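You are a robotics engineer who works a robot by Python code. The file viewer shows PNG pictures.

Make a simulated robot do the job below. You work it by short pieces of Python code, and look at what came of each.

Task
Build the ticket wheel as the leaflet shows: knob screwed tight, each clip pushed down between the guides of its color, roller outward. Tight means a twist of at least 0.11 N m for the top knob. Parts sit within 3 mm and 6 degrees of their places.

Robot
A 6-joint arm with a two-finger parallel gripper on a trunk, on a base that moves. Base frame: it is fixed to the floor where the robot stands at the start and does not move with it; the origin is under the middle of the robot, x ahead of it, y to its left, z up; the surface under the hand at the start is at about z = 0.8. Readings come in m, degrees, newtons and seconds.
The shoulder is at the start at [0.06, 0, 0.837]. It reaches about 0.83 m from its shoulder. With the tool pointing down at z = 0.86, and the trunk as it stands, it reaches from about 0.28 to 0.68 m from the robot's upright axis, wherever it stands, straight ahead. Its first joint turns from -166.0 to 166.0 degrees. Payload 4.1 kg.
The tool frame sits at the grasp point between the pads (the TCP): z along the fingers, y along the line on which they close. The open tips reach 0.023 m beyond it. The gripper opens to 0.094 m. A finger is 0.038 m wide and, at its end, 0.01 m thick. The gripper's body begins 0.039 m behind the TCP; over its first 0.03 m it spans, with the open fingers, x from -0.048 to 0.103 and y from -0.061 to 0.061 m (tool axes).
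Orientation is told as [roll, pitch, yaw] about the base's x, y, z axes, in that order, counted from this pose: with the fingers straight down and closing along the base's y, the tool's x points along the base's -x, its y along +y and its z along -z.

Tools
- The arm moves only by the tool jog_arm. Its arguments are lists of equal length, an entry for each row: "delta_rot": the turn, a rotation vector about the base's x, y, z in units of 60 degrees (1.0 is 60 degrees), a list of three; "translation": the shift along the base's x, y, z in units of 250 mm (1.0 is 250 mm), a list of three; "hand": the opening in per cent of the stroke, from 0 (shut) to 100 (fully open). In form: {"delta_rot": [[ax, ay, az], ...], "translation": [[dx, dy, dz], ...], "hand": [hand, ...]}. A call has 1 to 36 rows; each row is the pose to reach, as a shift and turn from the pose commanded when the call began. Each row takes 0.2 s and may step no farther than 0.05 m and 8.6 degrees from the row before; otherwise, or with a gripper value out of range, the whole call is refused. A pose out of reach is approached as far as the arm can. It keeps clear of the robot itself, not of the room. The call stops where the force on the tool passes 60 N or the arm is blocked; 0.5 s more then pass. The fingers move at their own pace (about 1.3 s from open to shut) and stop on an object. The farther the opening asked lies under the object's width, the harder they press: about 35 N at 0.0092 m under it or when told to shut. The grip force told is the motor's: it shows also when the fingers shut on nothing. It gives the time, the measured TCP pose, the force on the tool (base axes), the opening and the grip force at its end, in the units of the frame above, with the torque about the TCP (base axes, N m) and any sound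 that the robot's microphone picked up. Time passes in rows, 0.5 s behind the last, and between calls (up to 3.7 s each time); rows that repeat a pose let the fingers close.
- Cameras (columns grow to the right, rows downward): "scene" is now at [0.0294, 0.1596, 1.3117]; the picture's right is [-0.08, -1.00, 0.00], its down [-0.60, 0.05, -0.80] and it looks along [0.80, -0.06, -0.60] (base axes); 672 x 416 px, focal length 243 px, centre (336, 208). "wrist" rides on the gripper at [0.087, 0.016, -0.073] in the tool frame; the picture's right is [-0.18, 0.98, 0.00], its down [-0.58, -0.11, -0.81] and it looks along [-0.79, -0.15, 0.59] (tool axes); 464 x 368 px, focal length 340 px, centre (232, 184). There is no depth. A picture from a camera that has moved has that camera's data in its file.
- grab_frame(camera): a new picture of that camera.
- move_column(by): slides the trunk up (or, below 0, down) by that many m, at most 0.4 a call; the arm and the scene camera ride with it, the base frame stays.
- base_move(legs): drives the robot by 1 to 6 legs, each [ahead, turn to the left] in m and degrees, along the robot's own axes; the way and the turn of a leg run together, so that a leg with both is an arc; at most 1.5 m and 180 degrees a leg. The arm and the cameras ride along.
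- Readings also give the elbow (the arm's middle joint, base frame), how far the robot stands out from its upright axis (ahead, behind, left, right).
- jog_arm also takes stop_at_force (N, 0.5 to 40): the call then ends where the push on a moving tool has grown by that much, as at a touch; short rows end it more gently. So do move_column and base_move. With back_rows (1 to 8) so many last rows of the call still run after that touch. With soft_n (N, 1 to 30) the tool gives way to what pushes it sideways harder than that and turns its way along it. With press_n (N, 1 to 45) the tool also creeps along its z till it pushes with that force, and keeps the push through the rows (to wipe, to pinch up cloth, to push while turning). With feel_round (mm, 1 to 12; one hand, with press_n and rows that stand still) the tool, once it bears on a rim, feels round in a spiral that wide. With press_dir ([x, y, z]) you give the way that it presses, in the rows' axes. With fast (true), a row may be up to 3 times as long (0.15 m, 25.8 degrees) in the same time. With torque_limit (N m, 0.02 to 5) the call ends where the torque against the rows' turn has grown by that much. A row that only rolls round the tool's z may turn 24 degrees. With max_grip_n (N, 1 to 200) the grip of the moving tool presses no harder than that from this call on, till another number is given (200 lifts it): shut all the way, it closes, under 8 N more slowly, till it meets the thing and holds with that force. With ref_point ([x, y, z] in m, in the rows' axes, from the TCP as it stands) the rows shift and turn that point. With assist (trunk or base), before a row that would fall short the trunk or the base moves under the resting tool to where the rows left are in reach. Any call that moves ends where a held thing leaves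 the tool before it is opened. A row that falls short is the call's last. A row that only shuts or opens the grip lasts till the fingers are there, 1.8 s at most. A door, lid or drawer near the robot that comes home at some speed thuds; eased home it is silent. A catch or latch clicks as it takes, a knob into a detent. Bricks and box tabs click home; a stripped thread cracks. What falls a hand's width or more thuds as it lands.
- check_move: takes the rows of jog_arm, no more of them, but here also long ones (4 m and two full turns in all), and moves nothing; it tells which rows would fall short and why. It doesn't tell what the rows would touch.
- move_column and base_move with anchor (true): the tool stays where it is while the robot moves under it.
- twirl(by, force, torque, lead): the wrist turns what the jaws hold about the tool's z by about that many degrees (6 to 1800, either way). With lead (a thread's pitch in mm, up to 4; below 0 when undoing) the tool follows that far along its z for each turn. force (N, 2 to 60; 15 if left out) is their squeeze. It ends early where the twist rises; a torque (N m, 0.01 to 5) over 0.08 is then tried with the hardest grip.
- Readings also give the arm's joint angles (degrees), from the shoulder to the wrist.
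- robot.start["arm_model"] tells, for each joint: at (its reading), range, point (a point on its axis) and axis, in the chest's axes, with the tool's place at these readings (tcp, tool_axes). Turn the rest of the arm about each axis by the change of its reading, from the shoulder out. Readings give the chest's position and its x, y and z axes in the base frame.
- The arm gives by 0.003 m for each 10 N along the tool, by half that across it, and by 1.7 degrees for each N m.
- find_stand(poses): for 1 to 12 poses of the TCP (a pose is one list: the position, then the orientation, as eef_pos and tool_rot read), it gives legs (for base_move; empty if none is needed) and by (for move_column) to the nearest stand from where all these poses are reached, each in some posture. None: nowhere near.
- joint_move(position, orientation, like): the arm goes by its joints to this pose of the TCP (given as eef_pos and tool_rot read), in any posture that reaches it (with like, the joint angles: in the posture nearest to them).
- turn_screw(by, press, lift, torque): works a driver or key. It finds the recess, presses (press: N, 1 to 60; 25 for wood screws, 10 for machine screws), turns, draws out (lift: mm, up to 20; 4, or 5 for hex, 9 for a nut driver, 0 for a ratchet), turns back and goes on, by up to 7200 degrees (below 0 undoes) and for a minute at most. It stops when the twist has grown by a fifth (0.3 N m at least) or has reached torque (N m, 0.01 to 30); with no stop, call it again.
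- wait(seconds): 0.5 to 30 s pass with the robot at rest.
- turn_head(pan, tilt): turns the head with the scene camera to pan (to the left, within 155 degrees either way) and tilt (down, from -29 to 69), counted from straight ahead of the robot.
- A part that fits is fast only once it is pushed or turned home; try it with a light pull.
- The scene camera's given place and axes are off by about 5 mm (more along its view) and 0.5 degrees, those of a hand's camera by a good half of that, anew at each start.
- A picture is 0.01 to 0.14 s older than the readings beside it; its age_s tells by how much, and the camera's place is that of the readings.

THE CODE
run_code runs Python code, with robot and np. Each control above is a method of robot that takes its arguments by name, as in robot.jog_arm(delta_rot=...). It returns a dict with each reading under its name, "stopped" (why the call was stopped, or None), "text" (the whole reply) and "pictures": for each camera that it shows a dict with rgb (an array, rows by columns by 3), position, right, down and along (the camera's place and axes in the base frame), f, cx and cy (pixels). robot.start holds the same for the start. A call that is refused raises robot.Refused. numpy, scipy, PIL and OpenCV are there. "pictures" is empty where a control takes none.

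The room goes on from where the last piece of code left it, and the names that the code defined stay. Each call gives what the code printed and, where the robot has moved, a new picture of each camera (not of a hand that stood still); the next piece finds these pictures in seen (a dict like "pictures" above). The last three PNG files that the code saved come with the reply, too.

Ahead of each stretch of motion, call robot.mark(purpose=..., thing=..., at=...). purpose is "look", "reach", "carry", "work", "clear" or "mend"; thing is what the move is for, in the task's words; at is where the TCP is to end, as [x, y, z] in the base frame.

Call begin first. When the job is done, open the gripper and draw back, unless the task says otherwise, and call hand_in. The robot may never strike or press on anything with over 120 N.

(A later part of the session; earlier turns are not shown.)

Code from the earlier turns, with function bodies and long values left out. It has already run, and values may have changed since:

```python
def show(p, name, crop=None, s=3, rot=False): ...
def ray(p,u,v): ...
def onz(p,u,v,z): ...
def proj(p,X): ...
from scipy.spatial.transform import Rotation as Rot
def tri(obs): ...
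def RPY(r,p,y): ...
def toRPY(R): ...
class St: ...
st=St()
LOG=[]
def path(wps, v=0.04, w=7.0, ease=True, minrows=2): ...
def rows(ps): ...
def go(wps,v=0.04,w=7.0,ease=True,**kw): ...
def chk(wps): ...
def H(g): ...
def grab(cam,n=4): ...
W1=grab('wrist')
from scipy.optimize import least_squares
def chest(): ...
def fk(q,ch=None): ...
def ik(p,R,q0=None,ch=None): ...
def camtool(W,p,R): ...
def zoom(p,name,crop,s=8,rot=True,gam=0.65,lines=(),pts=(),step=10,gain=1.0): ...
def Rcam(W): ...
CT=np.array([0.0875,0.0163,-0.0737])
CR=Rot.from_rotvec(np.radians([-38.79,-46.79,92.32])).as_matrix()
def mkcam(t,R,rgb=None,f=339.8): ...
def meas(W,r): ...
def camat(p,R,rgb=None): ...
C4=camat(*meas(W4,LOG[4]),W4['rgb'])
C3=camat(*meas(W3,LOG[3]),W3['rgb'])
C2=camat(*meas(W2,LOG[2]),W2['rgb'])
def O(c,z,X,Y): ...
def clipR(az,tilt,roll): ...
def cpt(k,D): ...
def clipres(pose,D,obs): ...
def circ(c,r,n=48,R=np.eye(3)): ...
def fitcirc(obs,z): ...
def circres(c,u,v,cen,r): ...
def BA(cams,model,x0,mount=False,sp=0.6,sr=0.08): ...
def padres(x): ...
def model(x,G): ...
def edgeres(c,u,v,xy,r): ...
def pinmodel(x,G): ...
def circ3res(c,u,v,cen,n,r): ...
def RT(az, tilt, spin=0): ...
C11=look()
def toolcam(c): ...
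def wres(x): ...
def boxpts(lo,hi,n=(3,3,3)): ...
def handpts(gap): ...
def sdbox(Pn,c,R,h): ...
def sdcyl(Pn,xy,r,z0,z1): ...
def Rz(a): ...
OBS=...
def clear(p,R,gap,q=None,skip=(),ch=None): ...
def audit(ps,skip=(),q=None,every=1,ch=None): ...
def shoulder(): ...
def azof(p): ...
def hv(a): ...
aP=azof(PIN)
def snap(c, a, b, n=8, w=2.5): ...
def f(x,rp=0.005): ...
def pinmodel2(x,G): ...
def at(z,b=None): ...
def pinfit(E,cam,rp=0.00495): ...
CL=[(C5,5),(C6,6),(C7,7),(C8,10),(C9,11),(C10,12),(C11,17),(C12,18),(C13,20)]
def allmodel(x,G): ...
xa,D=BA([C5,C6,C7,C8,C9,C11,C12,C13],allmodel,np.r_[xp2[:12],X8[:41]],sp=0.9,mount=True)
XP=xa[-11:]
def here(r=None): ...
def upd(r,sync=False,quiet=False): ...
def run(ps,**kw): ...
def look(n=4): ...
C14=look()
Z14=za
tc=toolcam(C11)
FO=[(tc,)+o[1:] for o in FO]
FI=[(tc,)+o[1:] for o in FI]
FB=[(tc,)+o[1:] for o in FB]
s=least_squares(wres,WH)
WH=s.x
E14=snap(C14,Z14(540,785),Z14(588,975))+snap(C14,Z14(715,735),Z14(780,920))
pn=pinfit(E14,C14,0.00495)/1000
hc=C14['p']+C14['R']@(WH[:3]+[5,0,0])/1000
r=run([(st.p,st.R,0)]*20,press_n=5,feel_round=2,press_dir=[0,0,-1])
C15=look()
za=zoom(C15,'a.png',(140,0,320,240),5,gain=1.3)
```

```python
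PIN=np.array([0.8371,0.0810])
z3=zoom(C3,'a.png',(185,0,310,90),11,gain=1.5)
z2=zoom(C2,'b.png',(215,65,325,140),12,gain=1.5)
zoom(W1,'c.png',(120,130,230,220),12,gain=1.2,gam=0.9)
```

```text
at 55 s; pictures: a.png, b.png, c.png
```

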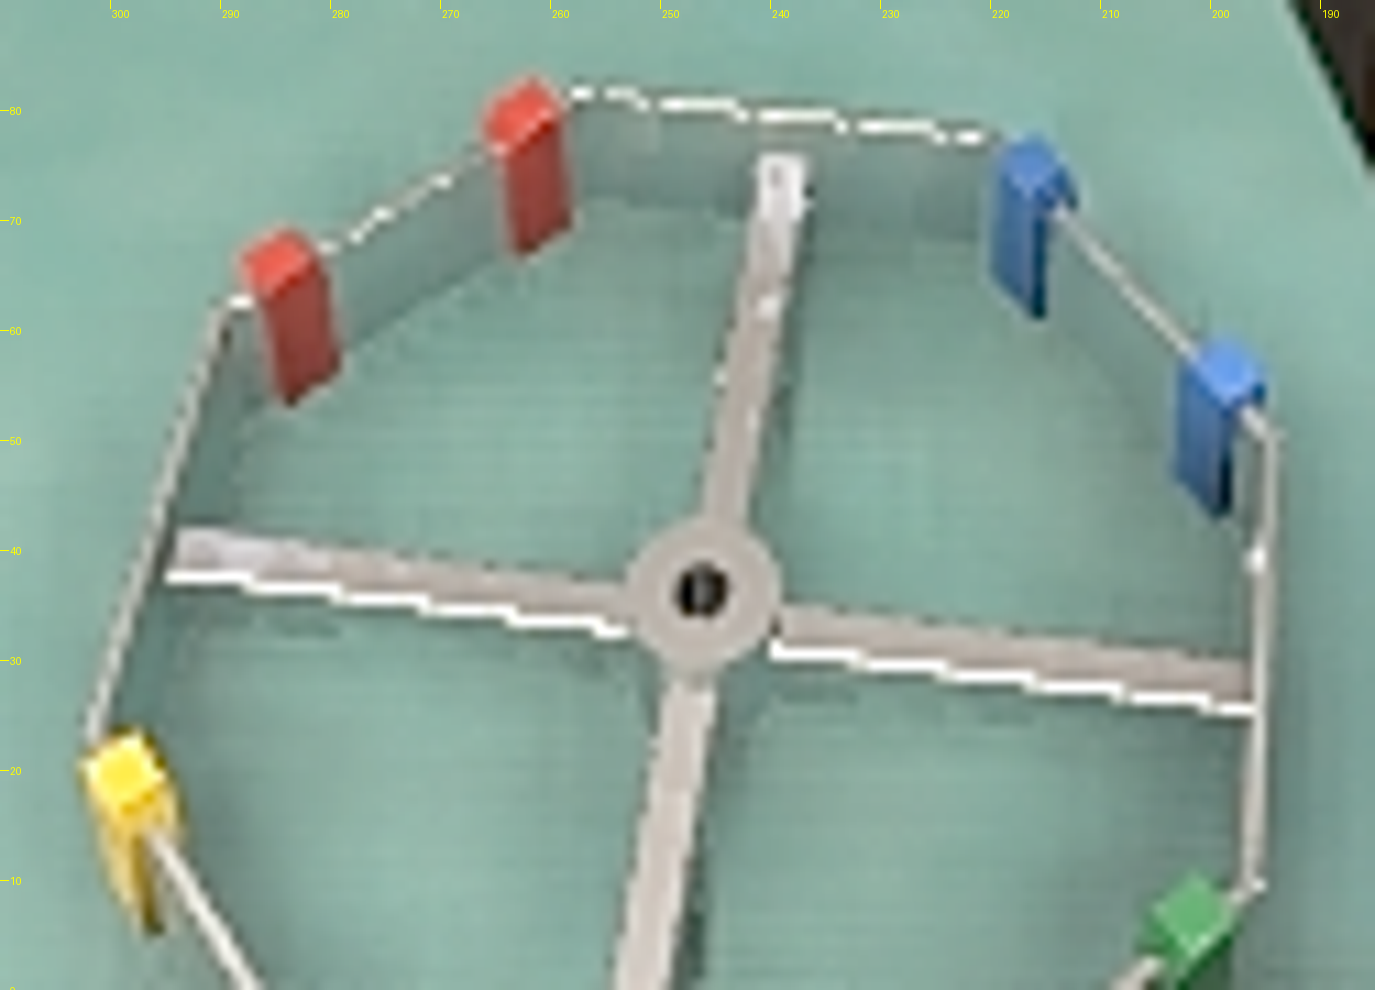

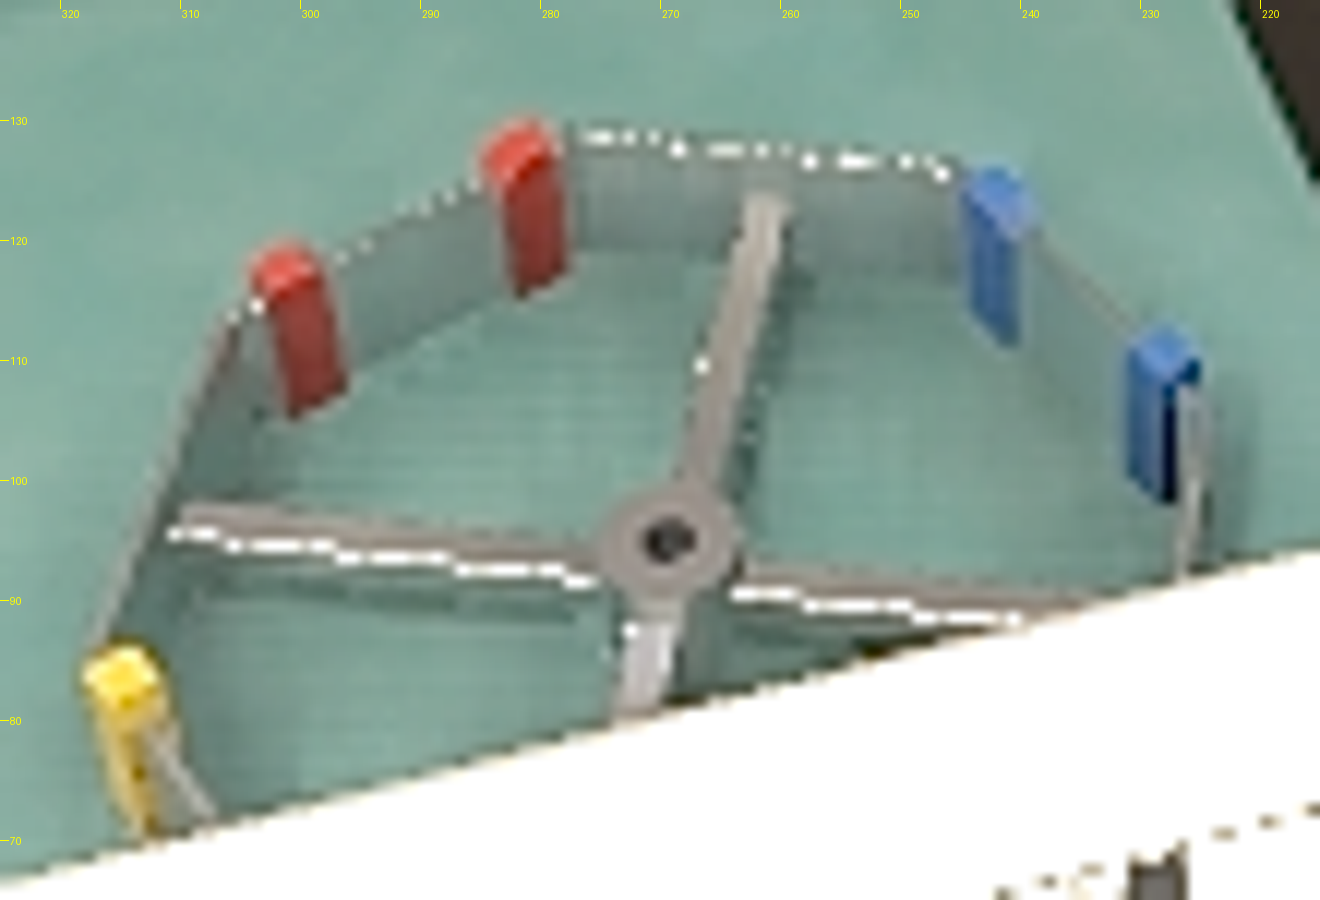

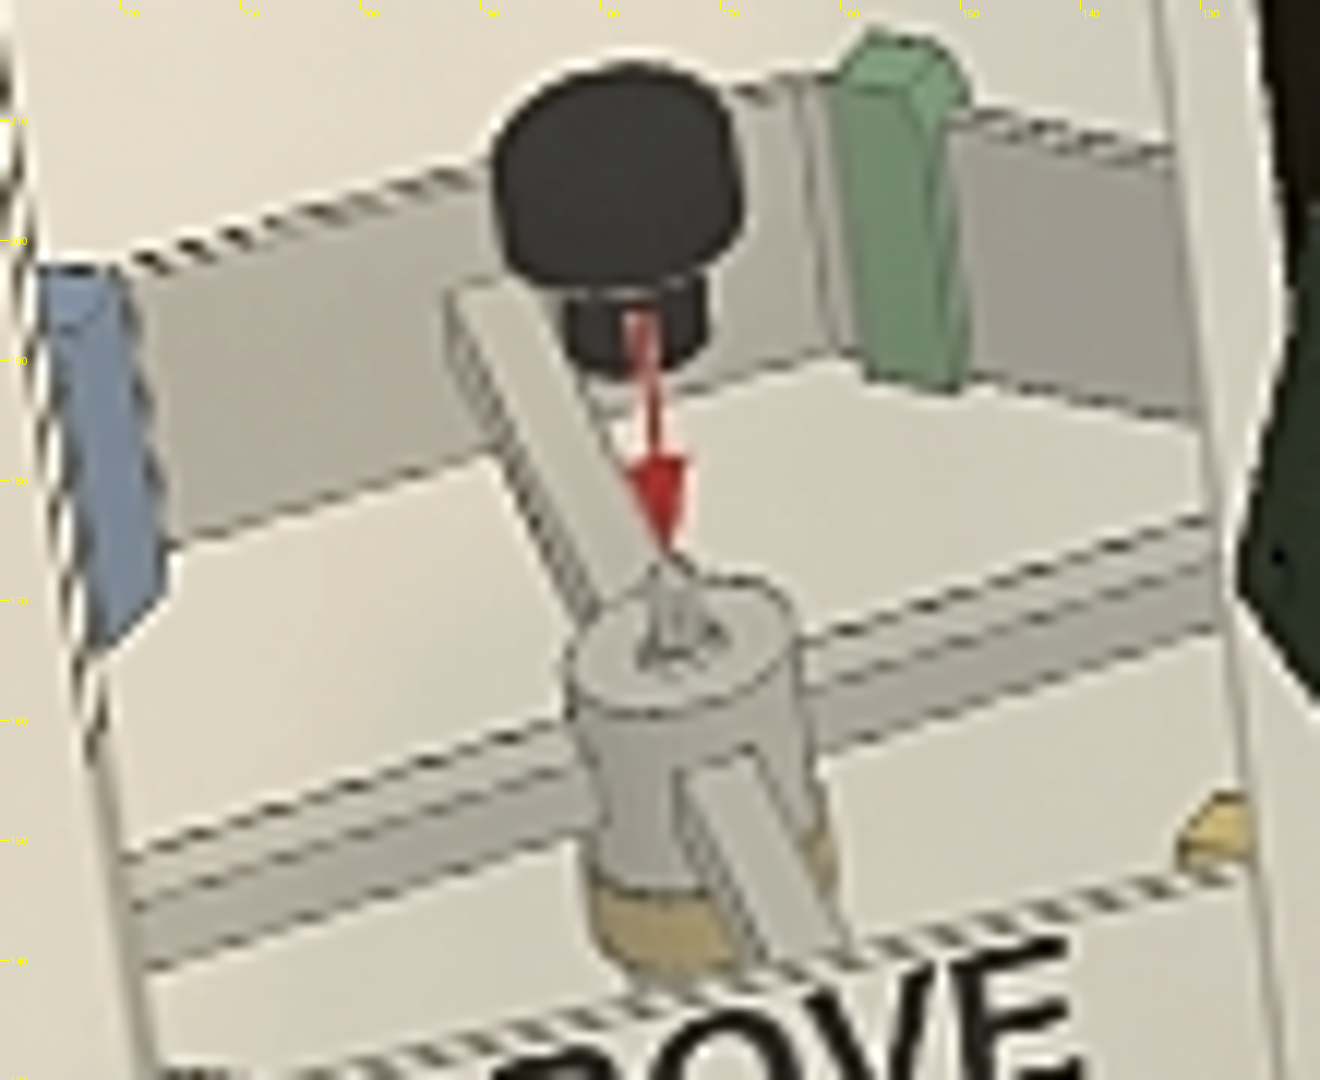

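```python
Z3,Z2=z3,z2
print(tri([O(C3,Z3,702,590),O(C2,Z2,669,541)]))
hub=onz(*O(C3,Z3,702,590),0.827); print(hub, azof(hub))
h=H(0.045); h2=H(0.07)
vp=hub-0.03*hv(-73.5); vp[2]=0.94
p0=st.p.copy()
ps=[(p0,st.R,h),(p0,st.R,h),(p0,st.R,h)]
st.hand=h
ps+=path([(p0+[-0.012,0,0.05],RT(aP,86),h),([0.805,0.07,1.10],RT(azof([0.805,0.07]),62),h2),([0.81,-0.06,1.10],RT(azof([0.81,-0.06]),22),None),([0.775,-0.22,1.06],RT(-42,0),None),(vp,RT(-73.5,0),None)],v=0.04,w=8)
st.hand=0
q=audit(ps)
audit([(np.r_[hub[:2],z],RT(-73.5,0),h2) for z in (0.87,0.827)],q=q,ch=chest())
```

```text
(array([ 0.7456, -0.3914,  0.8311]), [array([-0.1,  0.1]), array([ 0.1, -0. ])])
[ 0.7478 -0.3918  0.827 ] -49.149806133441665
0 [0.824 0.081 0.991] [ 18.  46. 134.   2. -90.   0.] 0.0 [(11.7, 'fingers', 'post'), (41.2, 'body', 'post')]
1 [0.824 0.081 0.991] [ 18.  46. 134.   2. -90.   0.] 0.0 [(11.7, 'fingers', 'post'), (41.2, 'body', 'post')]
2 [0.824 0.081 0.991] [ 18.  46. 134.   2. -90.   0.] 0.0 [(11.7, 'fingers', 'post'), (41.2, 'body', 'post')]
3 [0.82  0.081 1.008] [ 18.  41. 137.   1. -87.  -0.] 0.0 [(11.4, 'fingers', 'post'), (45.7, 'body', 'post')]
4 [0.813 0.081 1.04 ] [ 18.  32. 141.   0. -79.  -0.] 0.0 [(16.2, 'fingers', 'post'), (56.2, 'body', 'post')]
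5 [0.81  0.077 1.059] [ 19.  22. 143.   0. -64.   0.] 0.0 [(20.7, 'fingers', 'post'), (65.0, 'body', 'post')]
6 [0.808 0.074 1.078] [ 19.  14. 143.  -0. -47.   0.] 0.0 [(27.8, 'fingers', 'post'), (75.7, 'body', 'post')]
7 [0.805 0.071 1.097] [ 19.   7. 141.   0. -31.  -0.] 0.0 [(41.8, 'fingers', 'post'), (90.3, 'body', 'post')]
8 [0.806 0.05  1.1  ] [ 22.   5. 138.  -2. -19.   3.] 0.0 [(38.5, 'fingers', 'post'), (95.8, 'body', 'post')]
9 [0.807 0.027 1.1  ] [ 26.   4. 134. -11.  -7.  11.] 0.0 [(38.8, 'fingers', 'post'), (97.8, 'body', 'post')]
10 [0.808 0.004 1.1  ] [ 29.   5. 130.  25.   4. -24.] 0.0 [(47.6, 'fingers', 'post'), (98.7, 'body', 'post')]
11 [ 0.808 -0.019  1.1  ] [ 31.   7. 125.   6.  14.  -5.] 0.0 [(63.6, 'fingers', 'post'), (103.3, 'body', 'post')]
12 [ 0.809 -0.042  1.1  ] [ 34.   9. 119.   2.  24.  -2.] 0.0 [(83.0, 'fingers', 'post'), (111.4, 'body', 'post')]
13 [ 0.808 -0.068  1.098] [ 37.  13. 113.   0.  33.   0.] 0.0 [(105.9, 'fingers', 'post'), (123.4, 'body', 'post')]
14 [ 0.801 -0.103  1.089] [ 42.  16. 110.   1.  38.   1.] 0.0 [(125.3, 'cam', 'leaflet'), (137.3, 'fingers', 'post')]
15 [ 0.793 -0.138  1.081] [ 46.  19. 106.   1.  44.   3.] 0.0 [(126.2, 'cam', 'leaflet'), (156.4, 'body', 'wall')]
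16 [ 0.785 -0.173  1.072] [ 50.  24. 101.   1.  49.   5.] 0.0 [(131.7, 'cam', 'leaflet'), (154.1, 'body', 'leaflet')]
17 [ 0.778 -0.207  1.063] [54. 28. 94.  0. 55.  8.] 0.0 [(138.6, 'cam', 'leaflet'), (147.6, 'body', 'leaflet')]
18 [ 0.77  -0.239  1.044] [57. 33. 91. -0. 56. 11.] 0.0 [(136.1, 'cam', 'leaflet'), (137.4, 'body', 'leaflet')]
19 [ 0.763 -0.267  1.02 ] [61. 37. 89. -0. 54. 14.] 0.0 [(128.7, 'body', 'leaflet'), (132.0, 'cam', 'leaflet')]
20 [ 0.756 -0.296  0.996] [63. 41. 86. -0. 53. 17.] 0.0 [(123.2, 'body', 'leaflet'), (133.5, 'cam', 'leaflet')]
21 [ 0.749 -0.325  0.972] [66. 46. 82. -0. 52. 21.] 0.0 [(118.3, 'body', 'leaflet'), (135.6, 'upper', 'leaflet')]
22 [ 0.743 -0.35   0.951] [69. 51. 77. -0. 52. 24.] 0.0 [(115.0, 'body', 'leaflet'), (126.6, 'upper', 'leaflet')]
23 [ 0.739 -0.363  0.94 ] [70. 53. 75. -0. 52. 26.] 0.0 [(114.3, 'body', 'leaflet'), (116.5, 'fingers', 'table')]
would fall short: row 11, 12, 13, 14, 15, 16, 17, 18, 19, 20, 21, 22, 23, 24 (row 11: the arm can't take that pose from this posture; short by 0.01 m and 3.0 degrees; another posture of the arm reaches the last pose; with assist the robot looks for a place from which the rows are in reach)
0 [ 0.748 -0.392  0.87 ] [71. 66. 62. -0. 52. 24.] 0.0 [(46.5, 'fingers', 'table'), (85.3, 'upper', 'leaflet')]
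1 [ 0.748 -0.392  0.827] [71. 72. 59. -0. 49. 24.] 0.0 [(3.5, 'fingers', 'table'), (63.3, 'upper', 'leaflet')]
at 55 s; pictures: scene, wrist
```

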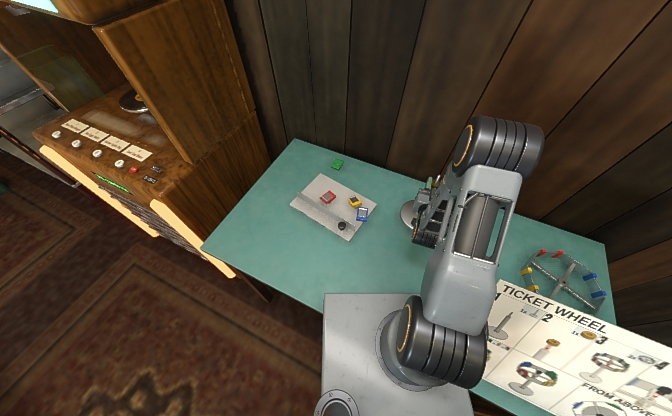

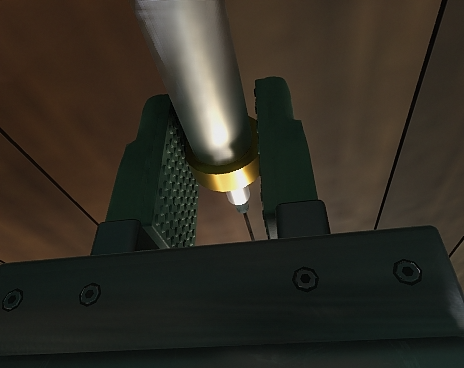

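```python
from scipy.interpolate import PchipInterpolator
def jpath(wps,v=0.04,w=8.0,jw=16.,start=None,ease=(True,True)):
    p,R,h=start[:3] if start else (st.p,st.R,st.hand)
    q,e=ik(p,R,start[3] if start and len(start)>3 else None); Q=[q]; Hs=[h]; PR=[(p,R)]
    for wp in wps:
        p=p if wp[0] is None else np.array(wp[0],float); R=R if wp[1] is None else wp[1]; h=h if wp[2] is None else wp[2]
        q,e=ik(p,R,wp[3] if len(wp)>3 else q)
        if e>0.5: print('IK miss',p,e)
        Q.append(q); Hs.append(h); PR.append((p,R))
    def cost(qa,qb,a,b): return max(np.linalg.norm(a[0]-b[0])/v,np.degrees(Rot.from_matrix(a[1]@b[1].T).magnitude())/w,np.abs(qa-qb).max()/jw,1e-4)
    t=np.r_[0,np.cumsum([cost(Q[i],Q[i+1],PR[i],PR[i+1]) for i in range(len(Q)-1)])]
    sp=PchipInterpolator(t,np.array(Q)); tt=np.linspace(0,t[-1],240); qq=sp(tt); F=[fk(x)[:2] for x in qq]
    c=np.r_[0,np.cumsum([cost(qq[i],qq[i+1],F[i],F[i+1]) for i in range(len(tt)-1)])]
    n=max(2,int(np.ceil(c[-1]+0.7*ease[0]+1.0*ease[1]))); s_=np.ones(n)
    if n>=4:
        if ease[0]: s_[0]=.45; s_[1]=.85
        if ease[1]: s_[-1]=.3; s_[-2]=.7
    ts=np.interp(np.cumsum(s_)/s_.sum()*c[-1],c,tt)
    out=[(fk(sp(x))[0],Rot.from_matrix(fk(sp(x))[1]).as_matrix(),float(np.interp(x,t,Hs))) for x in ts]
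    out[-1]=(PR[-1][0],PR[-1][1],Hs[-1]); jpath.q=Q[-1]
    return out
ps=[(p0,st.R,h)]
ps+=jpath([(p0+[-0.012,0,0.05],RT(aP,86),h),([0.805,0.07,1.10],RT(azof([0.805,0.07]),62),h2),([0.81,-0.06,1.10],RT(azof([0.81,-0.06]),22),None),([0.775,-0.22,1.06],RT(-42,0),None),(vp,RT(-73.5,0),None)],start=(p0,st.R,h))
q=audit(ps,every=2)
```

```text
0 [0.824 0.081 0.991] [ 18.  46. 134.   2. -90.   0.] 0.0 [(11.7, 'fingers', 'post'), (41.2, 'body', 'post')]
2 [0.812 0.081 1.04 ] [ 18.  32. 141.   0. -79.  -0.] 0.0 [(16.2, 'fingers', 'post'), (56.8, 'body', 'post')]
4 [0.822 0.076 1.106] [ 19.  13. 141.   0. -50.  -0.] 0.0 [(49.0, 'fingers', 'post'), (67.4, 'body', 'post')]
6 [0.803 0.069 1.096] [ 20.   6. 140.   0. -27.  -0.] 0.0 [(42.2, 'fingers', 'post'), (93.5, 'body', 'post')]
8 [0.793 0.049 1.071] [ 22.   6. 136.   0.  -8.  -0.] 0.0 [(27.5, 'fingers', 'post'), (89.5, 'body', 'post')]
10 [ 0.804 -0.005  1.081] [ 29.   9. 125.  -0.  16.  -0.] 0.0 [(45.8, 'fingers', 'post'), (88.1, 'body', 'post')]
12 [ 0.808 -0.079  1.102] [ 38.  13. 111.  -0.  37.   0.] 0.0 [(117.4, 'fingers', 'post'), (132.9, 'body', 'post')]
14 [ 0.792 -0.145  1.09 ] [ 47.  21. 102.  -0.  50.   3.] 0.0 [(139.2, 'cam', 'leaflet'), (153.8, 'body', 'wall')]
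16 [ 0.775 -0.214  1.063] [55. 30. 93. -0. 58.  8.] 0.0 [(141.5, 'cam', 'leaflet'), (146.6, 'body', 'leaflet')]
18 [ 0.766 -0.283  1.024] [62. 39. 85. -0. 57. 14.] 0.0 [(132.4, 'body', 'leaflet'), (139.7, 'cam', 'leaflet')]
20 [ 0.748 -0.34   0.971] [67. 48. 78. -0. 55. 22.] 0.0 [(120.0, 'body', 'leaflet'), (131.2, 'upper', 'leaflet')]
22 [ 0.739 -0.363  0.94 ] [70. 53. 75. -0. 52. 26.] 0.0 [(114.3, 'body', 'leaflet'), (116.5, 'fingers', 'table')]
every row is in reach
at 55 s; pictures: scene, wrist
```

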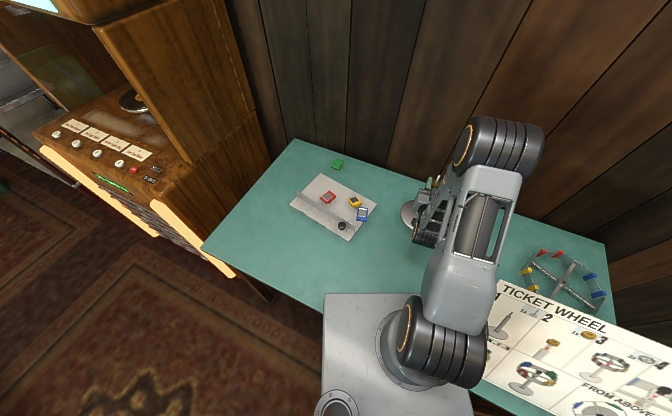

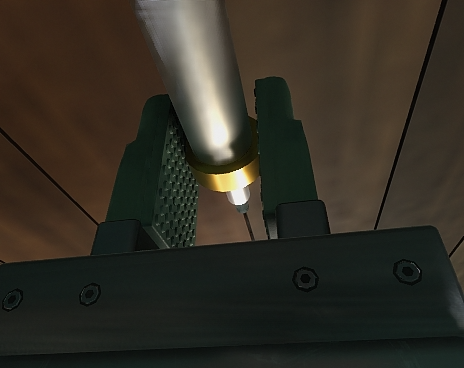

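```python
from scipy.interpolate import CubicSpline
def jpath(wps,v=0.04,w=8.0,jw=16.,start=None,ease=(True,True)):
    p,R,h=start[:3] if start else (st.p,st.R,st.hand)
    q,e=ik(p,R,start[3] if start and len(start)>3 else None); Q=[q]; Hs=[h]; PR=[(np.array(p,float),R)]
    for wp in wps:
        p=p if wp[0] is None else np.array(wp[0],float); R=R if wp[1] is None else wp[1]; h=h if wp[2] is None else wp[2]
        q,e=ik(p,R,wp[3] if len(wp)>3 else q)
        if e>0.5: print('IK miss',p,e)
        Q.append(q); Hs.append(h); PR.append((p,R))
    def cost(qa,qb,a,b): return max(np.linalg.norm(a[0]-b[0])/v,np.degrees(Rot.from_matrix(a[1]@b[1].T).magnitude())/w,np.abs(qa-qb).max()/jw,1e-4)
    t=np.r_[0,np.cumsum([cost(Q[i],Q[i+1],PR[i],PR[i+1]) for i in range(len(Q)-1)])]
    sq=PchipInterpolator(t,np.array(Q)); spp=PchipInterpolator(t,np.array([a[0] for a in PR]))
    def ev(x):
        q=sq(x).copy(); pt=spp(x)
        for it in range(4):
            p_,R_,J=fk(q)
            if np.linalg.norm(pt-p_)<2e-5: break
            Jm=np.array([(fk(q+np.eye(7)[j]*0.1)[0]-p_)/0.1 for j in (0,1,3)]).T; q[[0,1,3]]+=np.linalg.solve(Jm.T@Jm+1e-9*np.eye(3),Jm.T@(pt-p_))
        return q,(pt,Rot.from_matrix(fk(q)[1]).as_matrix())
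    tt=np.linspace(0,t[-1],max(30,int(t[-1]*3))); E=[ev(x) for x in tt]
    c=np.r_[0,np.cumsum([cost(E[i][0],E[i+1][0],E[i][1],E[i+1][1]) for i in range(len(tt)-1)])]
    n=max(2,int(np.ceil(c[-1]+0.7*ease[0]+1.0*ease[1]))); s_=np.ones(n)
    if n>=4:
        if ease[0]: s_[0]=.45; s_[1]=.85
        if ease[1]: s_[-1]=.3; s_[-2]=.7
    ts=np.interp(np.cumsum(s_)/s_.sum()*c[-1],c,tt)
    out=[ev(x)[1]+(float(np.interp(x,t,Hs)),) for x in ts]
    out[-1]=(PR[-1][0],PR[-1][1],Hs[-1]); jpath.q=Q[-1]
    return out
ps=jpath([(p0+[-0.012,0,0.05],RT(aP,86),h),([0.805,0.07,1.095],RT(azof([0.805,0.07]),62),h2),([0.80,-0.06,1.10],RT(azof([0.80,-0.06]),22),None),([0.775,-0.22,1.06],RT(-42,0),None),(vp,RT(-73.5,0),None)],start=(p0,st.R,h))
txt=robot.check_move(**rows(ps))['text']; print(txt, min(clear(p,R,0.045)[0] for p,R,_ in ps))
if txt.startswith('every'):
    robot.mark(purpose='clear',thing='washer',at=(p0+[-0.012,0,0.05]).tolist())
    run([(p0,st.R,h)])
    robot.mark(purpose='reach',thing='wheel',at=[hub[0],hub[1],0.827])
    run(ps)
    C16=look(); S16=grab('scene')
    z16=zoom(C16,'a.png',(0,0,464,260),3.3,gain=1.4)
```

```text
every row is in reach (11.3, 'fingers', 'post')
stop: None | pos [0.8248 0.0811 0.9912] err mm [0.5 0.3 0.2] deg [0. 0. 0.] F [0.1, 0.0, 0.0] M [0.04, -0.03, 0.03] gap 0.0449 gf 0.1 q [17.7, 45.9, 0.0, 134.2, 1.5, -90.2, 0.1] {'mean force': [-0.89, -1.11, -0.15]}
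stop: None | pos [ 0.741  -0.3639  0.9383] err mm [ 1.7 -0.9 -1.7] deg [0.1 0.  0. ] F [0.4, 1.1, 0.7] M [0.0, -0.01, 0.0] gap 0.0706 gf 0.1 q [69.7, 53.6, 0.0, 74.1, 0.0, 52.4, 25.6] {}
at 61 s; pictures: scene, wrist, a.png
```

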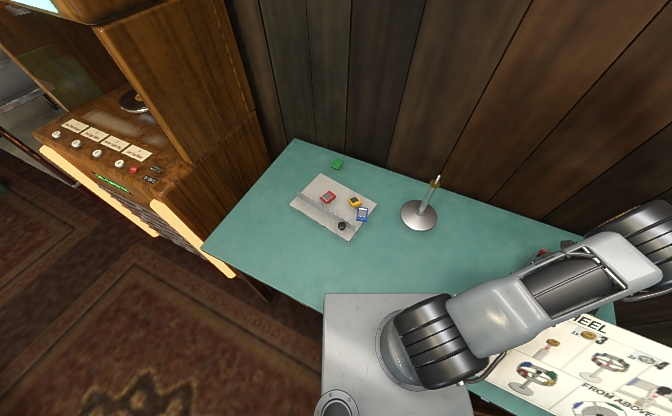

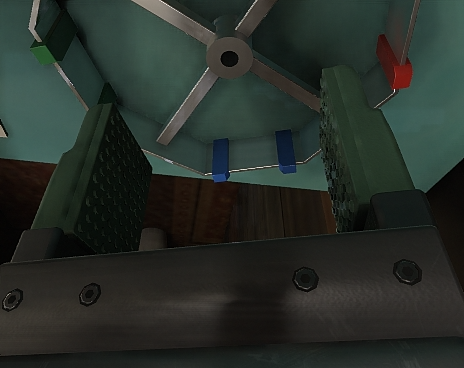

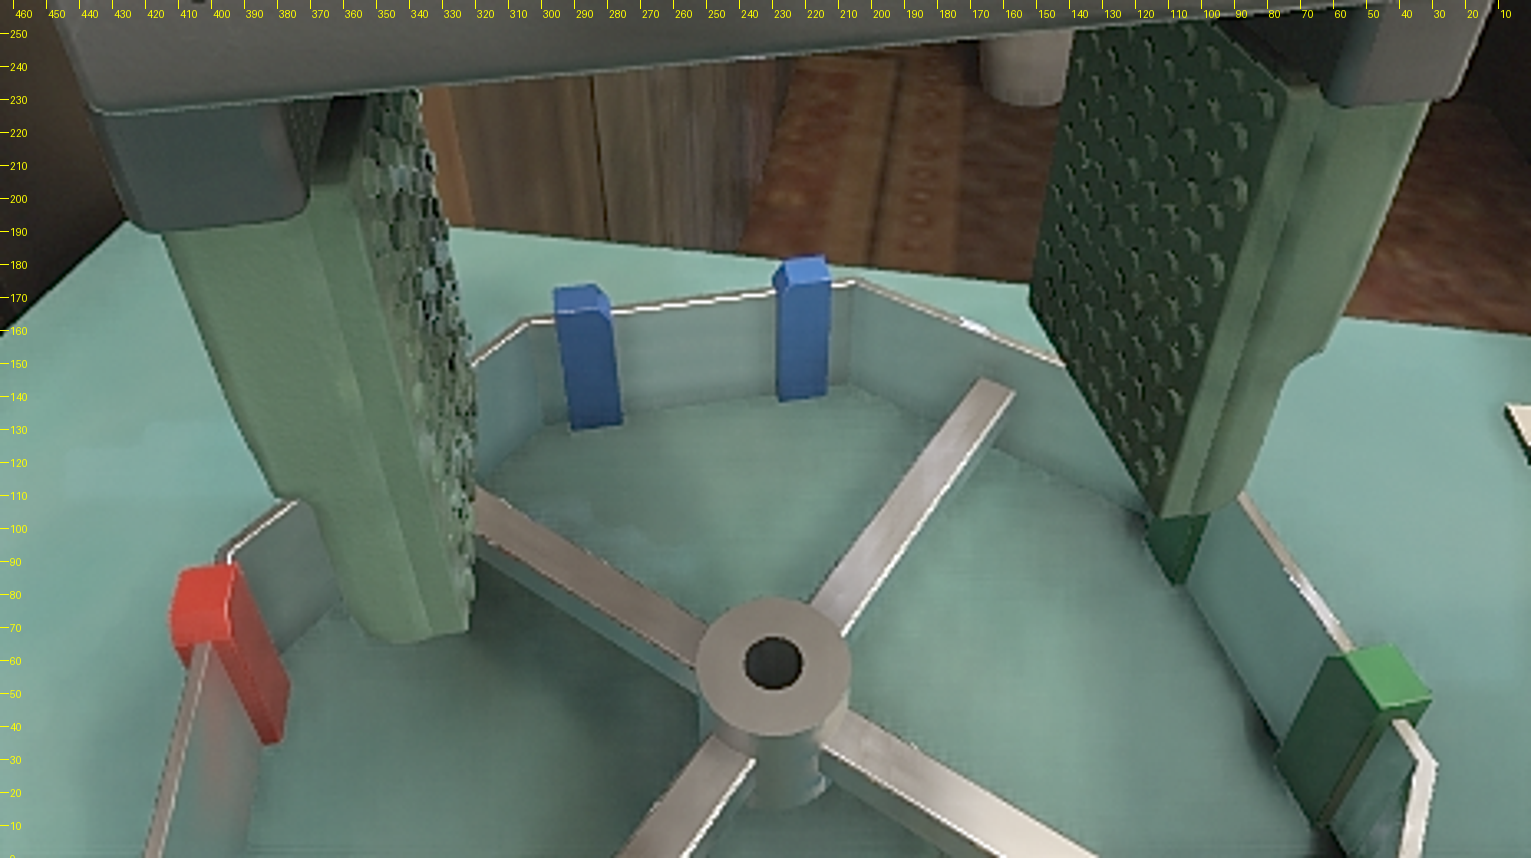

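```python
Z16=z16
zA=zoom(C16,'a.png',(140,100,330,195),8,gain=1.6)
zB=zoom(C16,'b.png',(125,0,325,120),7.5,gain=1.4)
zC=zoom(C16,'c.png',(20,0,130,115),9,gain=1.6)
```

```text
at 61 s; pictures: a.png, b.png, c.png
```

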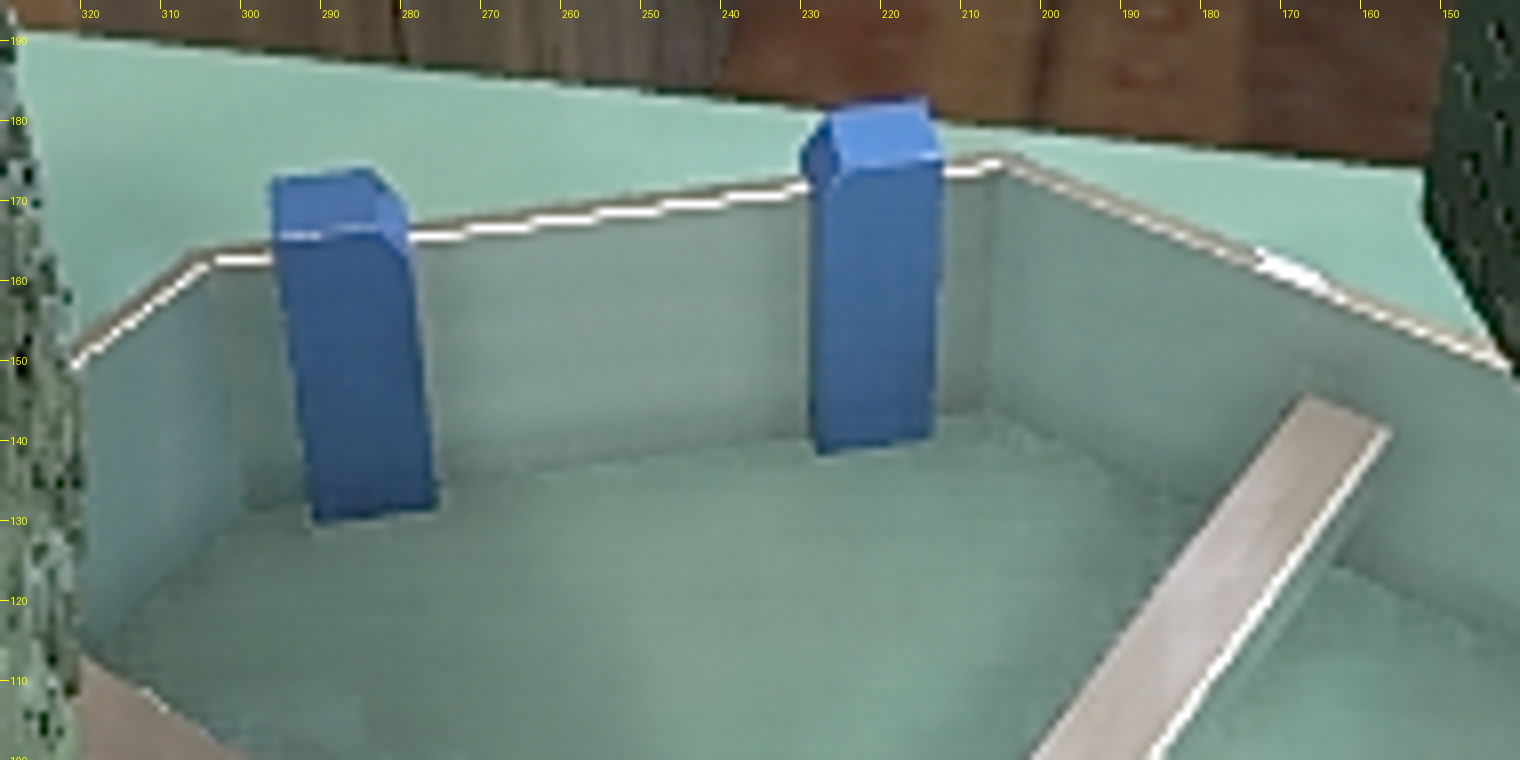

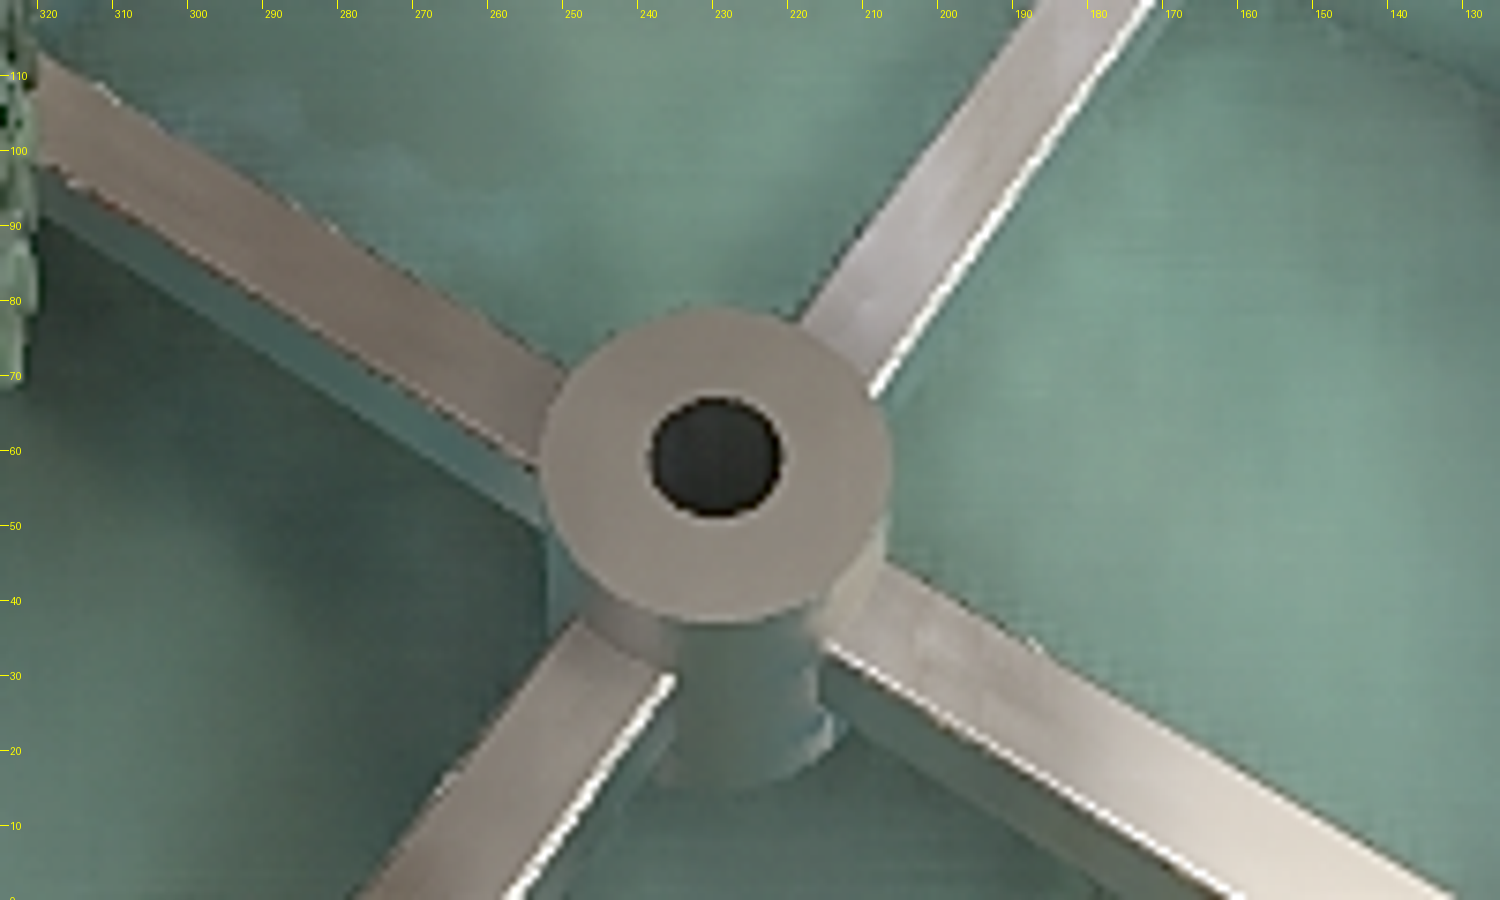

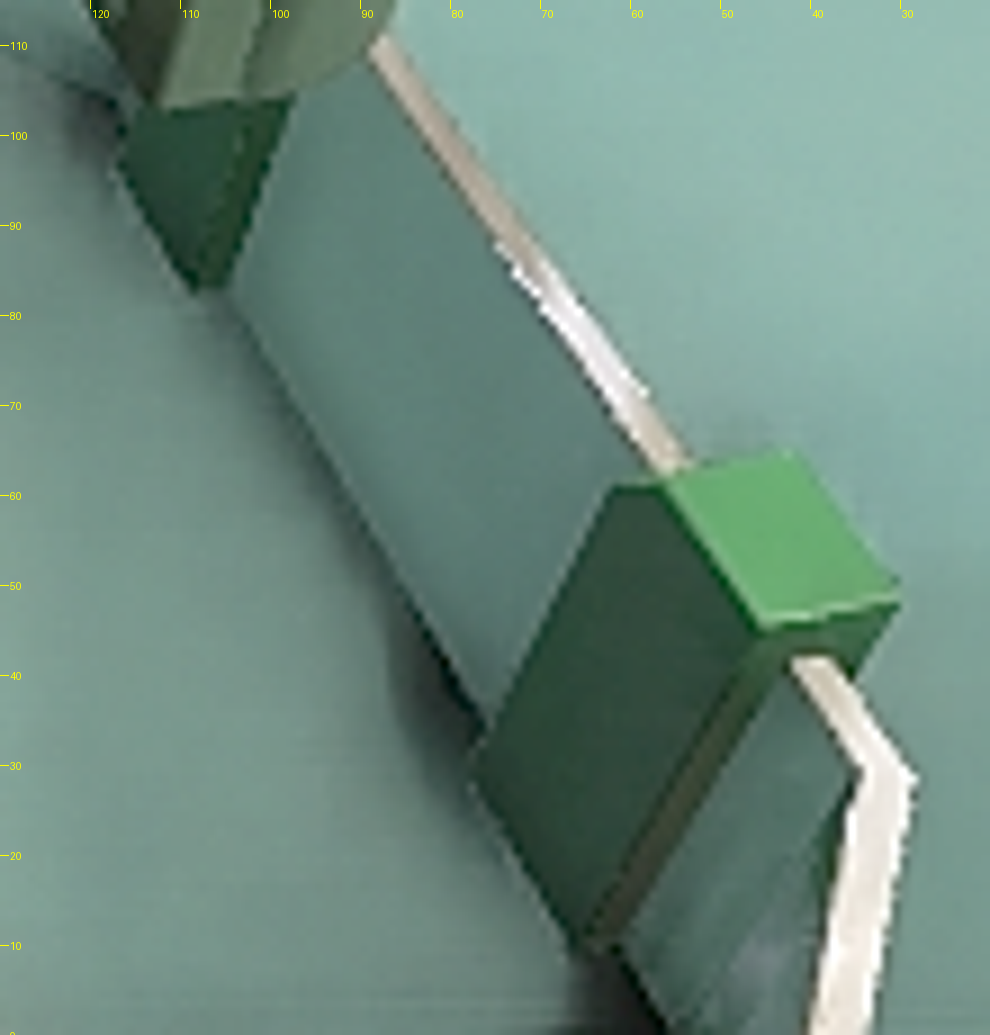

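```python
WN='a t hr gs go gt hg gc sl sw zs rh hh ri a2 zb'.split()
def wpt(k,d):
    # k=(side, radial key, tangential key, sign, z key)
    side,rk,tk,sg,zk=k
    rr={'gi':d['a']-d['gt'],'go':d['a']+d['gt'],'ri':d['a']-d['t']/2,'ro':d['a']+d['t']/2,'rc':d['a']}[rk]
    return Rz(90*side)@np.array([rr,sg*d[tk],0 if zk=='0' else d[zk]])/1000
def lineres(c,u,v,A,B):
    a,b=proj(c,np.array([A,B])); e=(b-a)/np.linalg.norm(b-a); return e[0]*(v-a[1])-e[1]*(u-a[0])
GP=[((0,'gi','go',1,'0'),O(C16,zA,313,524)),((0,'gi','gs',1,'0'),O(C16,zA,440,510)),((0,'gi','gs',-1,'0'),O(C16,zA,817,455)),((0,'gi','go',-1,'0'),O(C16,zA,935,438)),
((0,'gi','go',1,'hg'),O(C16,zA,274,240)),((0,'gi','gc',1,'hg'),O(C16,zA,380,227)),((0,'go','go',1,'hg'),O(C16,zA,268,179)),((0,'go','gc',1,'hg'),O(C16,zA,370,167)),
((0,'gi','go',-1,'hg'),O(C16,zA,946,155)),((0,'gi','gc',-1,'hg'),O(C16,zA,842,168)),((0,'go','go',-1,'hg'),O(C16,zA,928,94)),((0,'go','gc',-1,'hg'),O(C16,zA,828,108)),
((0,'rc','sl',1,'hr'),O(C16,zA,205,256)),((0,'rc','sl',-1,'hr'),O(C16,zA,1004,160)),
((3,'gi','gs',1,'0'),O(C16,zC,192,296)),((3,'gi','go',1,'0'),O(C16,zC,112,165)),((3,'gi','gs',-1,'0'),O(C16,zC,466,775)),((3,'gi','go',-1,'0'),O(C16,zC,575,955)),((3,'gi','go',-1,'hg'),O(C16,zC,757,627)),((3,'go','go',-1,'hg'),O(C16,zC,905,595)),((3,'go','gc',-1,'hg'),O(C16,zC,793,449)),((3,'gi','gc',-1,'hg'),O(C16,zC,660,481)),((3,'rc','sl',-1,'hr'),O(C16,zC,889,772)),
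((1,'gi','go',-1,'0'),O(C16,Z16,291,686)),((1,'gi','gs',-1,'0'),O(C16,Z16,281,743)),((1,'gi','go',-1,'hg'),O(C16,Z16,235,562)),((1,'go','go',-1,'hg'),O(C16,Z16,180,571)),((1,'rc','sl',-1,'hr'),O(C16,Z16,225,547))]
HO=[O(C16,zB,*q) for q in [(537,465),(580,360),(715,304),(850,360),(894,460),(840,580),(720,623),(590,580)]]
HI=[O(C16,zB,*q) for q in [(648,458),(716,396),(785,458),(716,519),(668,415),(764,415),(668,501),(764,501)]]
HB=[O(C16,zB,*q) for q in [(720,795),(790,778),(665,785)]]
SPK=[(45,-1,o) for o in snap(C16,zB(60,68),zB(540,355),5)]+[(45,1,o) for o in snap(C16,zB(110,207),zB(510,452),5)]+[(-45,1,o) for o in snap(C16,zB(820,295),zB(1020,35),5)]+[(135,-1,o) for o in snap(C16,zB(560,650),zB(375,875),4)]+[(225,1,o) for o in snap(C16,zB(920,582),zB(1420,878),5)]+[(225,-1,o) for o in snap(C16,zB(860,668),zB(1200,882),5)]+[(135,1,O(C16,zB,668,682)),(135,1,O(C16,zB,518,890)),(-45,-1,O(C16,zB,878,388)),(-45,-1,O(C16,zB,1140,10))]
SPB=[(45,1,O(C16,zB,60,225)),(45,1,O(C16,zB,530,522)),(225,-1,O(C16,zB,860,738)),(225,-1,O(C16,zB,1100,892))]
HS=[O(C16,zB,*q) for q in [(585,625),(668,675),(828,643),(886,562)]]
def wheelres(x):
    d=dict(zip(WN,x[3:])); o=np.r_[x[:2]/1000,0.8005]; R=Rz(x[2]); out=[]
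    for k,(c,u,v) in GP: out+=list(proj(c,o+R@wpt(k,d))-[u,v])
    out+=[circres(*q,o+[0,0,d['hh']/1000],d['rh']/1000) for q in HO]+[circres(*q,o+[0,0,d['hh']/1000],d['ri']/1000) for q in HI]+[circres(*q,o,d['rh']/1000) for q in HB]+[circres(*q,o+[0,0,d['zs']/1000],d['rh']/1000) for q in HS]
    for L,zk in ((SPK,'zs'),(SPB,'zb')):
        out+=[lineres(*q,o+R@Rz(a)@np.array([20,sg*d['sw'],d[zk]])/1000,o+R@Rz(a)@np.array([60,sg*d['sw'],d[zk]])/1000) for a,sg,q in L]
    return np.r_[out,d['t']-3,d['a2']-103]
s=least_squares(wheelres,[748,-392,-73.5,105,3,30,20.5,32,6,36,23,38,5,20,15,26,5.4,103,10]); WD=dict(zip(WN,s.x[3:])); WP=s.x[:3]
print(WP,{k:round(float(v),1) for k,v in WD.items()},s.fun.std(),np.abs(s.fun).max())
a=onz(*O(C16,zC,810,930),0.8005+WD['hr']/1000); b=onz(*O(C16,zC,882,930),0.8005+WD['hr']/1000); print('rim t',(b-a)@hv(WP[2]+225))
```

```text
[ 745.5219 -391.3912  -73.287 ] {'a': 100.0, 't': 3.0, 'hr': 34.2, 'gs': 20.6, 'go': 33.8, 'gt': 5.0, 'hg': 39.0, 'gc': 23.6, 'sl': 41.5, 'sw': 4.5, 'zs': 20.5, 'rh': 13.8, 'hh': 29.1, 'ri': 5.4, 'a2': 103.0, 'zb': 11.0} 0.5580652196655831 2.5917791686216036
rim t 0.003403684665884407
at 61 s; pictures: none, as the robot has not moved
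```

```python
g=np.r_[WP[:2]/1000,0.8295]; Rg=RT(WP[2],0); h=H(0.066)
ps=path([(g+[0,0,0.04],Rg,h)],v=0.025)+[(g+[0,0,d],Rg,h) for d in (0.026,0.014,0.005,0.0)]
r=run(ps)
if np.linalg.norm(r['ft_force'])<4:
    r=run([(st.p,st.R,0)])
C17=look()
z17=zoom(C17,'a.png',(0,0,464,260),3.3,gain=1.4)
```

```text
stop: None | pos [ 0.7469 -0.3911  0.8273] err mm [ 1.4  0.3 -2.2] deg [ 0.1  0.1 -0.2] F [0.9, -0.1, -0.1] M [0.0, -0.02, 0.0] gap 0.0674 gf 0.1 q [71.0, 72.1, 0.0, 58.8, 0.0, 49.3, 24.3] {}
stop: None | pos [ 0.7466 -0.3912  0.8278] err mm [ 1.1  0.2 -1.7] deg [0.2 0.1 0.1] F [0.0, -0.6, 0.6] M [-0.01, -0.01, 0.0] gap 0.0516 gf 34.9 q [71.0, 72.0, 0.0, 58.9, 0.0, 49.3, 24.0] {'mean force': [-0.46, -0.1, 0.25]}
at 65 s; pictures: scene, wrist, a.png
```

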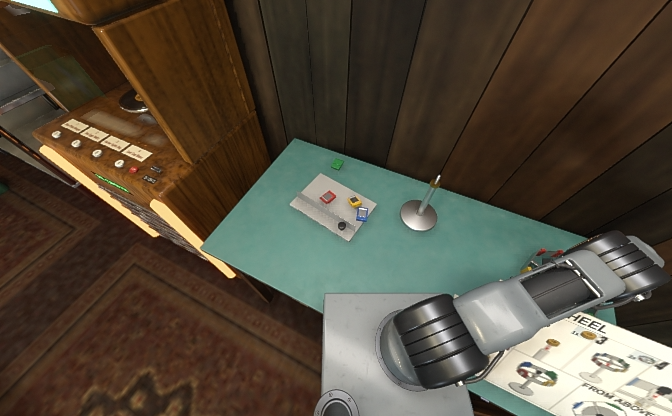

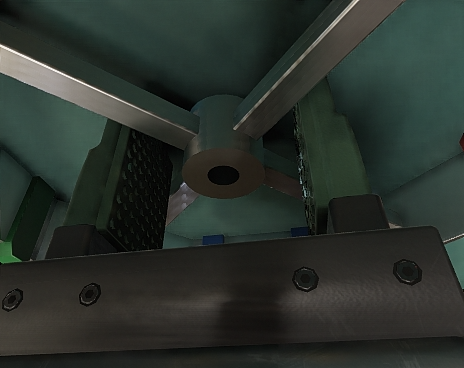

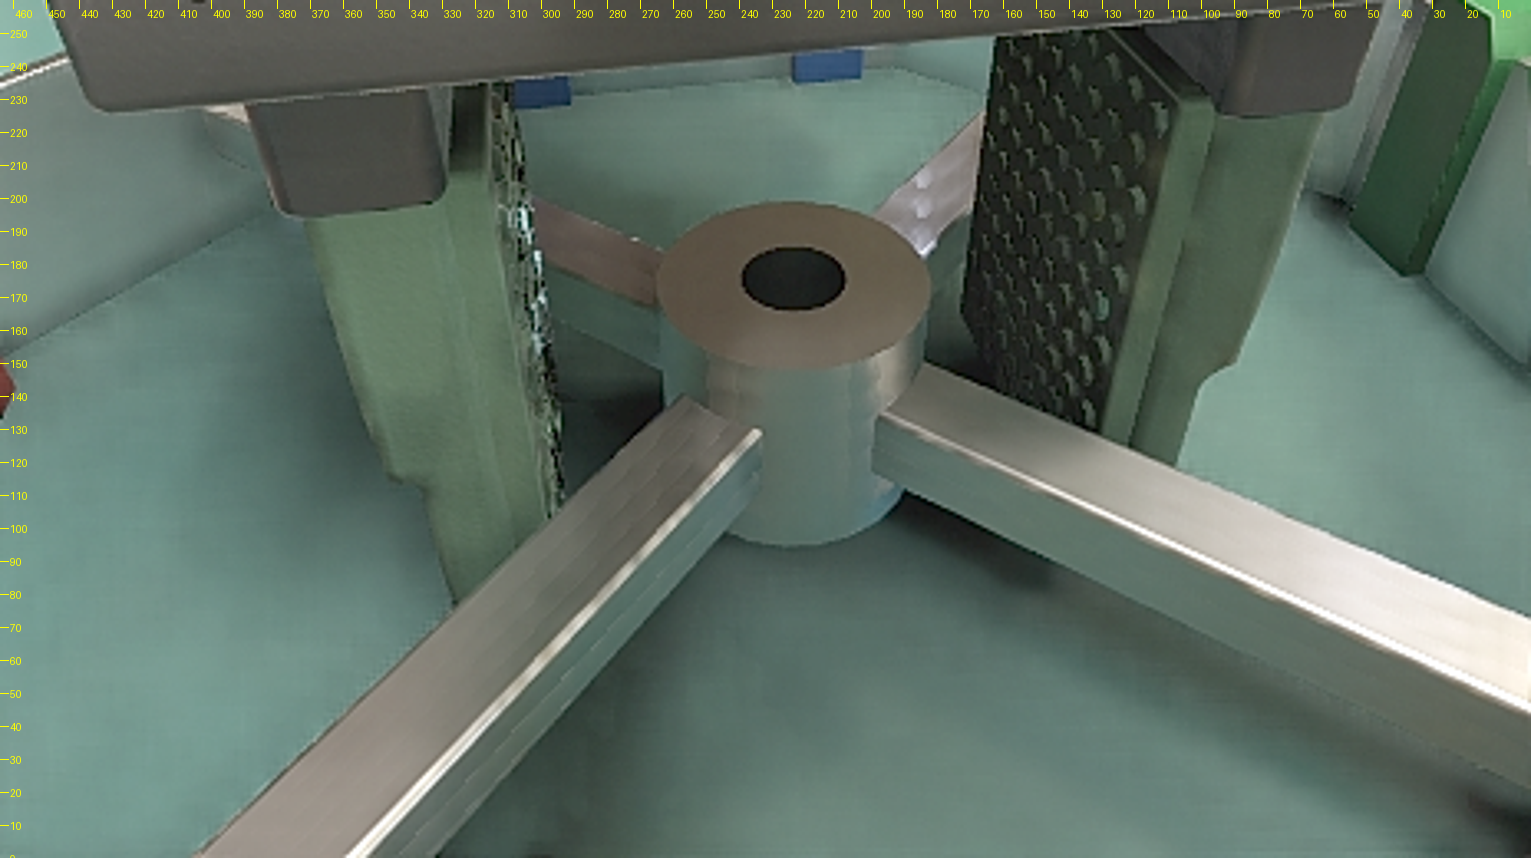

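```python
Z17=z17
YW=85.
p0=st.p.copy()
ps=jpath([(p0+[0,0.003,0.04],Rg,None),([0.76,-0.33,1.0],RT(-40,0),None),([0.79,-0.17,1.10],RT(20,0),None),([0.83,0.05,1.11],RT(75,0),None),(np.r_[PIN,1.085],RT(YW,0),None)],v=0.035,w=8)
txt=robot.check_move(**rows(ps))['text']; print(len(ps),txt, min(clear(p,R,0.052)[0] for p,R,_ in ps))
print(min((round(f(np.vstack([circ(p-[0,0,.028],rr_) for rr_ in (0.01,0.06,0.11)])).min(),3),o) for p,R,_ in ps[1:] for o,f in OBS.items()))
if txt.startswith('every'):
    robot.mark(purpose='carry',thing='wheel',at=[PIN[0],PIN[1],1.025])
    r=run(ps)
    C18=look()
    z18=zoom(C18,'a.png',(150,0,300,210),7,gain=1.4,lines=[circ(np.r_[PIN,1.0356],.003),circ(np.r_[PIN,0.9988],.015),circ(st.p+[0,0,0.002],.0138)])
```

```text
24 every row is in reach (21.2, 'fingers', 'table')
(np.float64(0.02), 'post')
stop: None | pos [0.8394 0.0803 1.0849] err mm [ 2.3 -0.7 -0.1] deg [ 0.1 -0.   0. ] F [1.0, 0.3, -3.8] M [-0.03, -0.02, 0.04] gap 0.0516 gf 34.1 q [18.5, 25.5, 0.0, 95.2, 0.2, 59.2, -81.8] {}
at 70 s; pictures: scene, wrist, a.png
```

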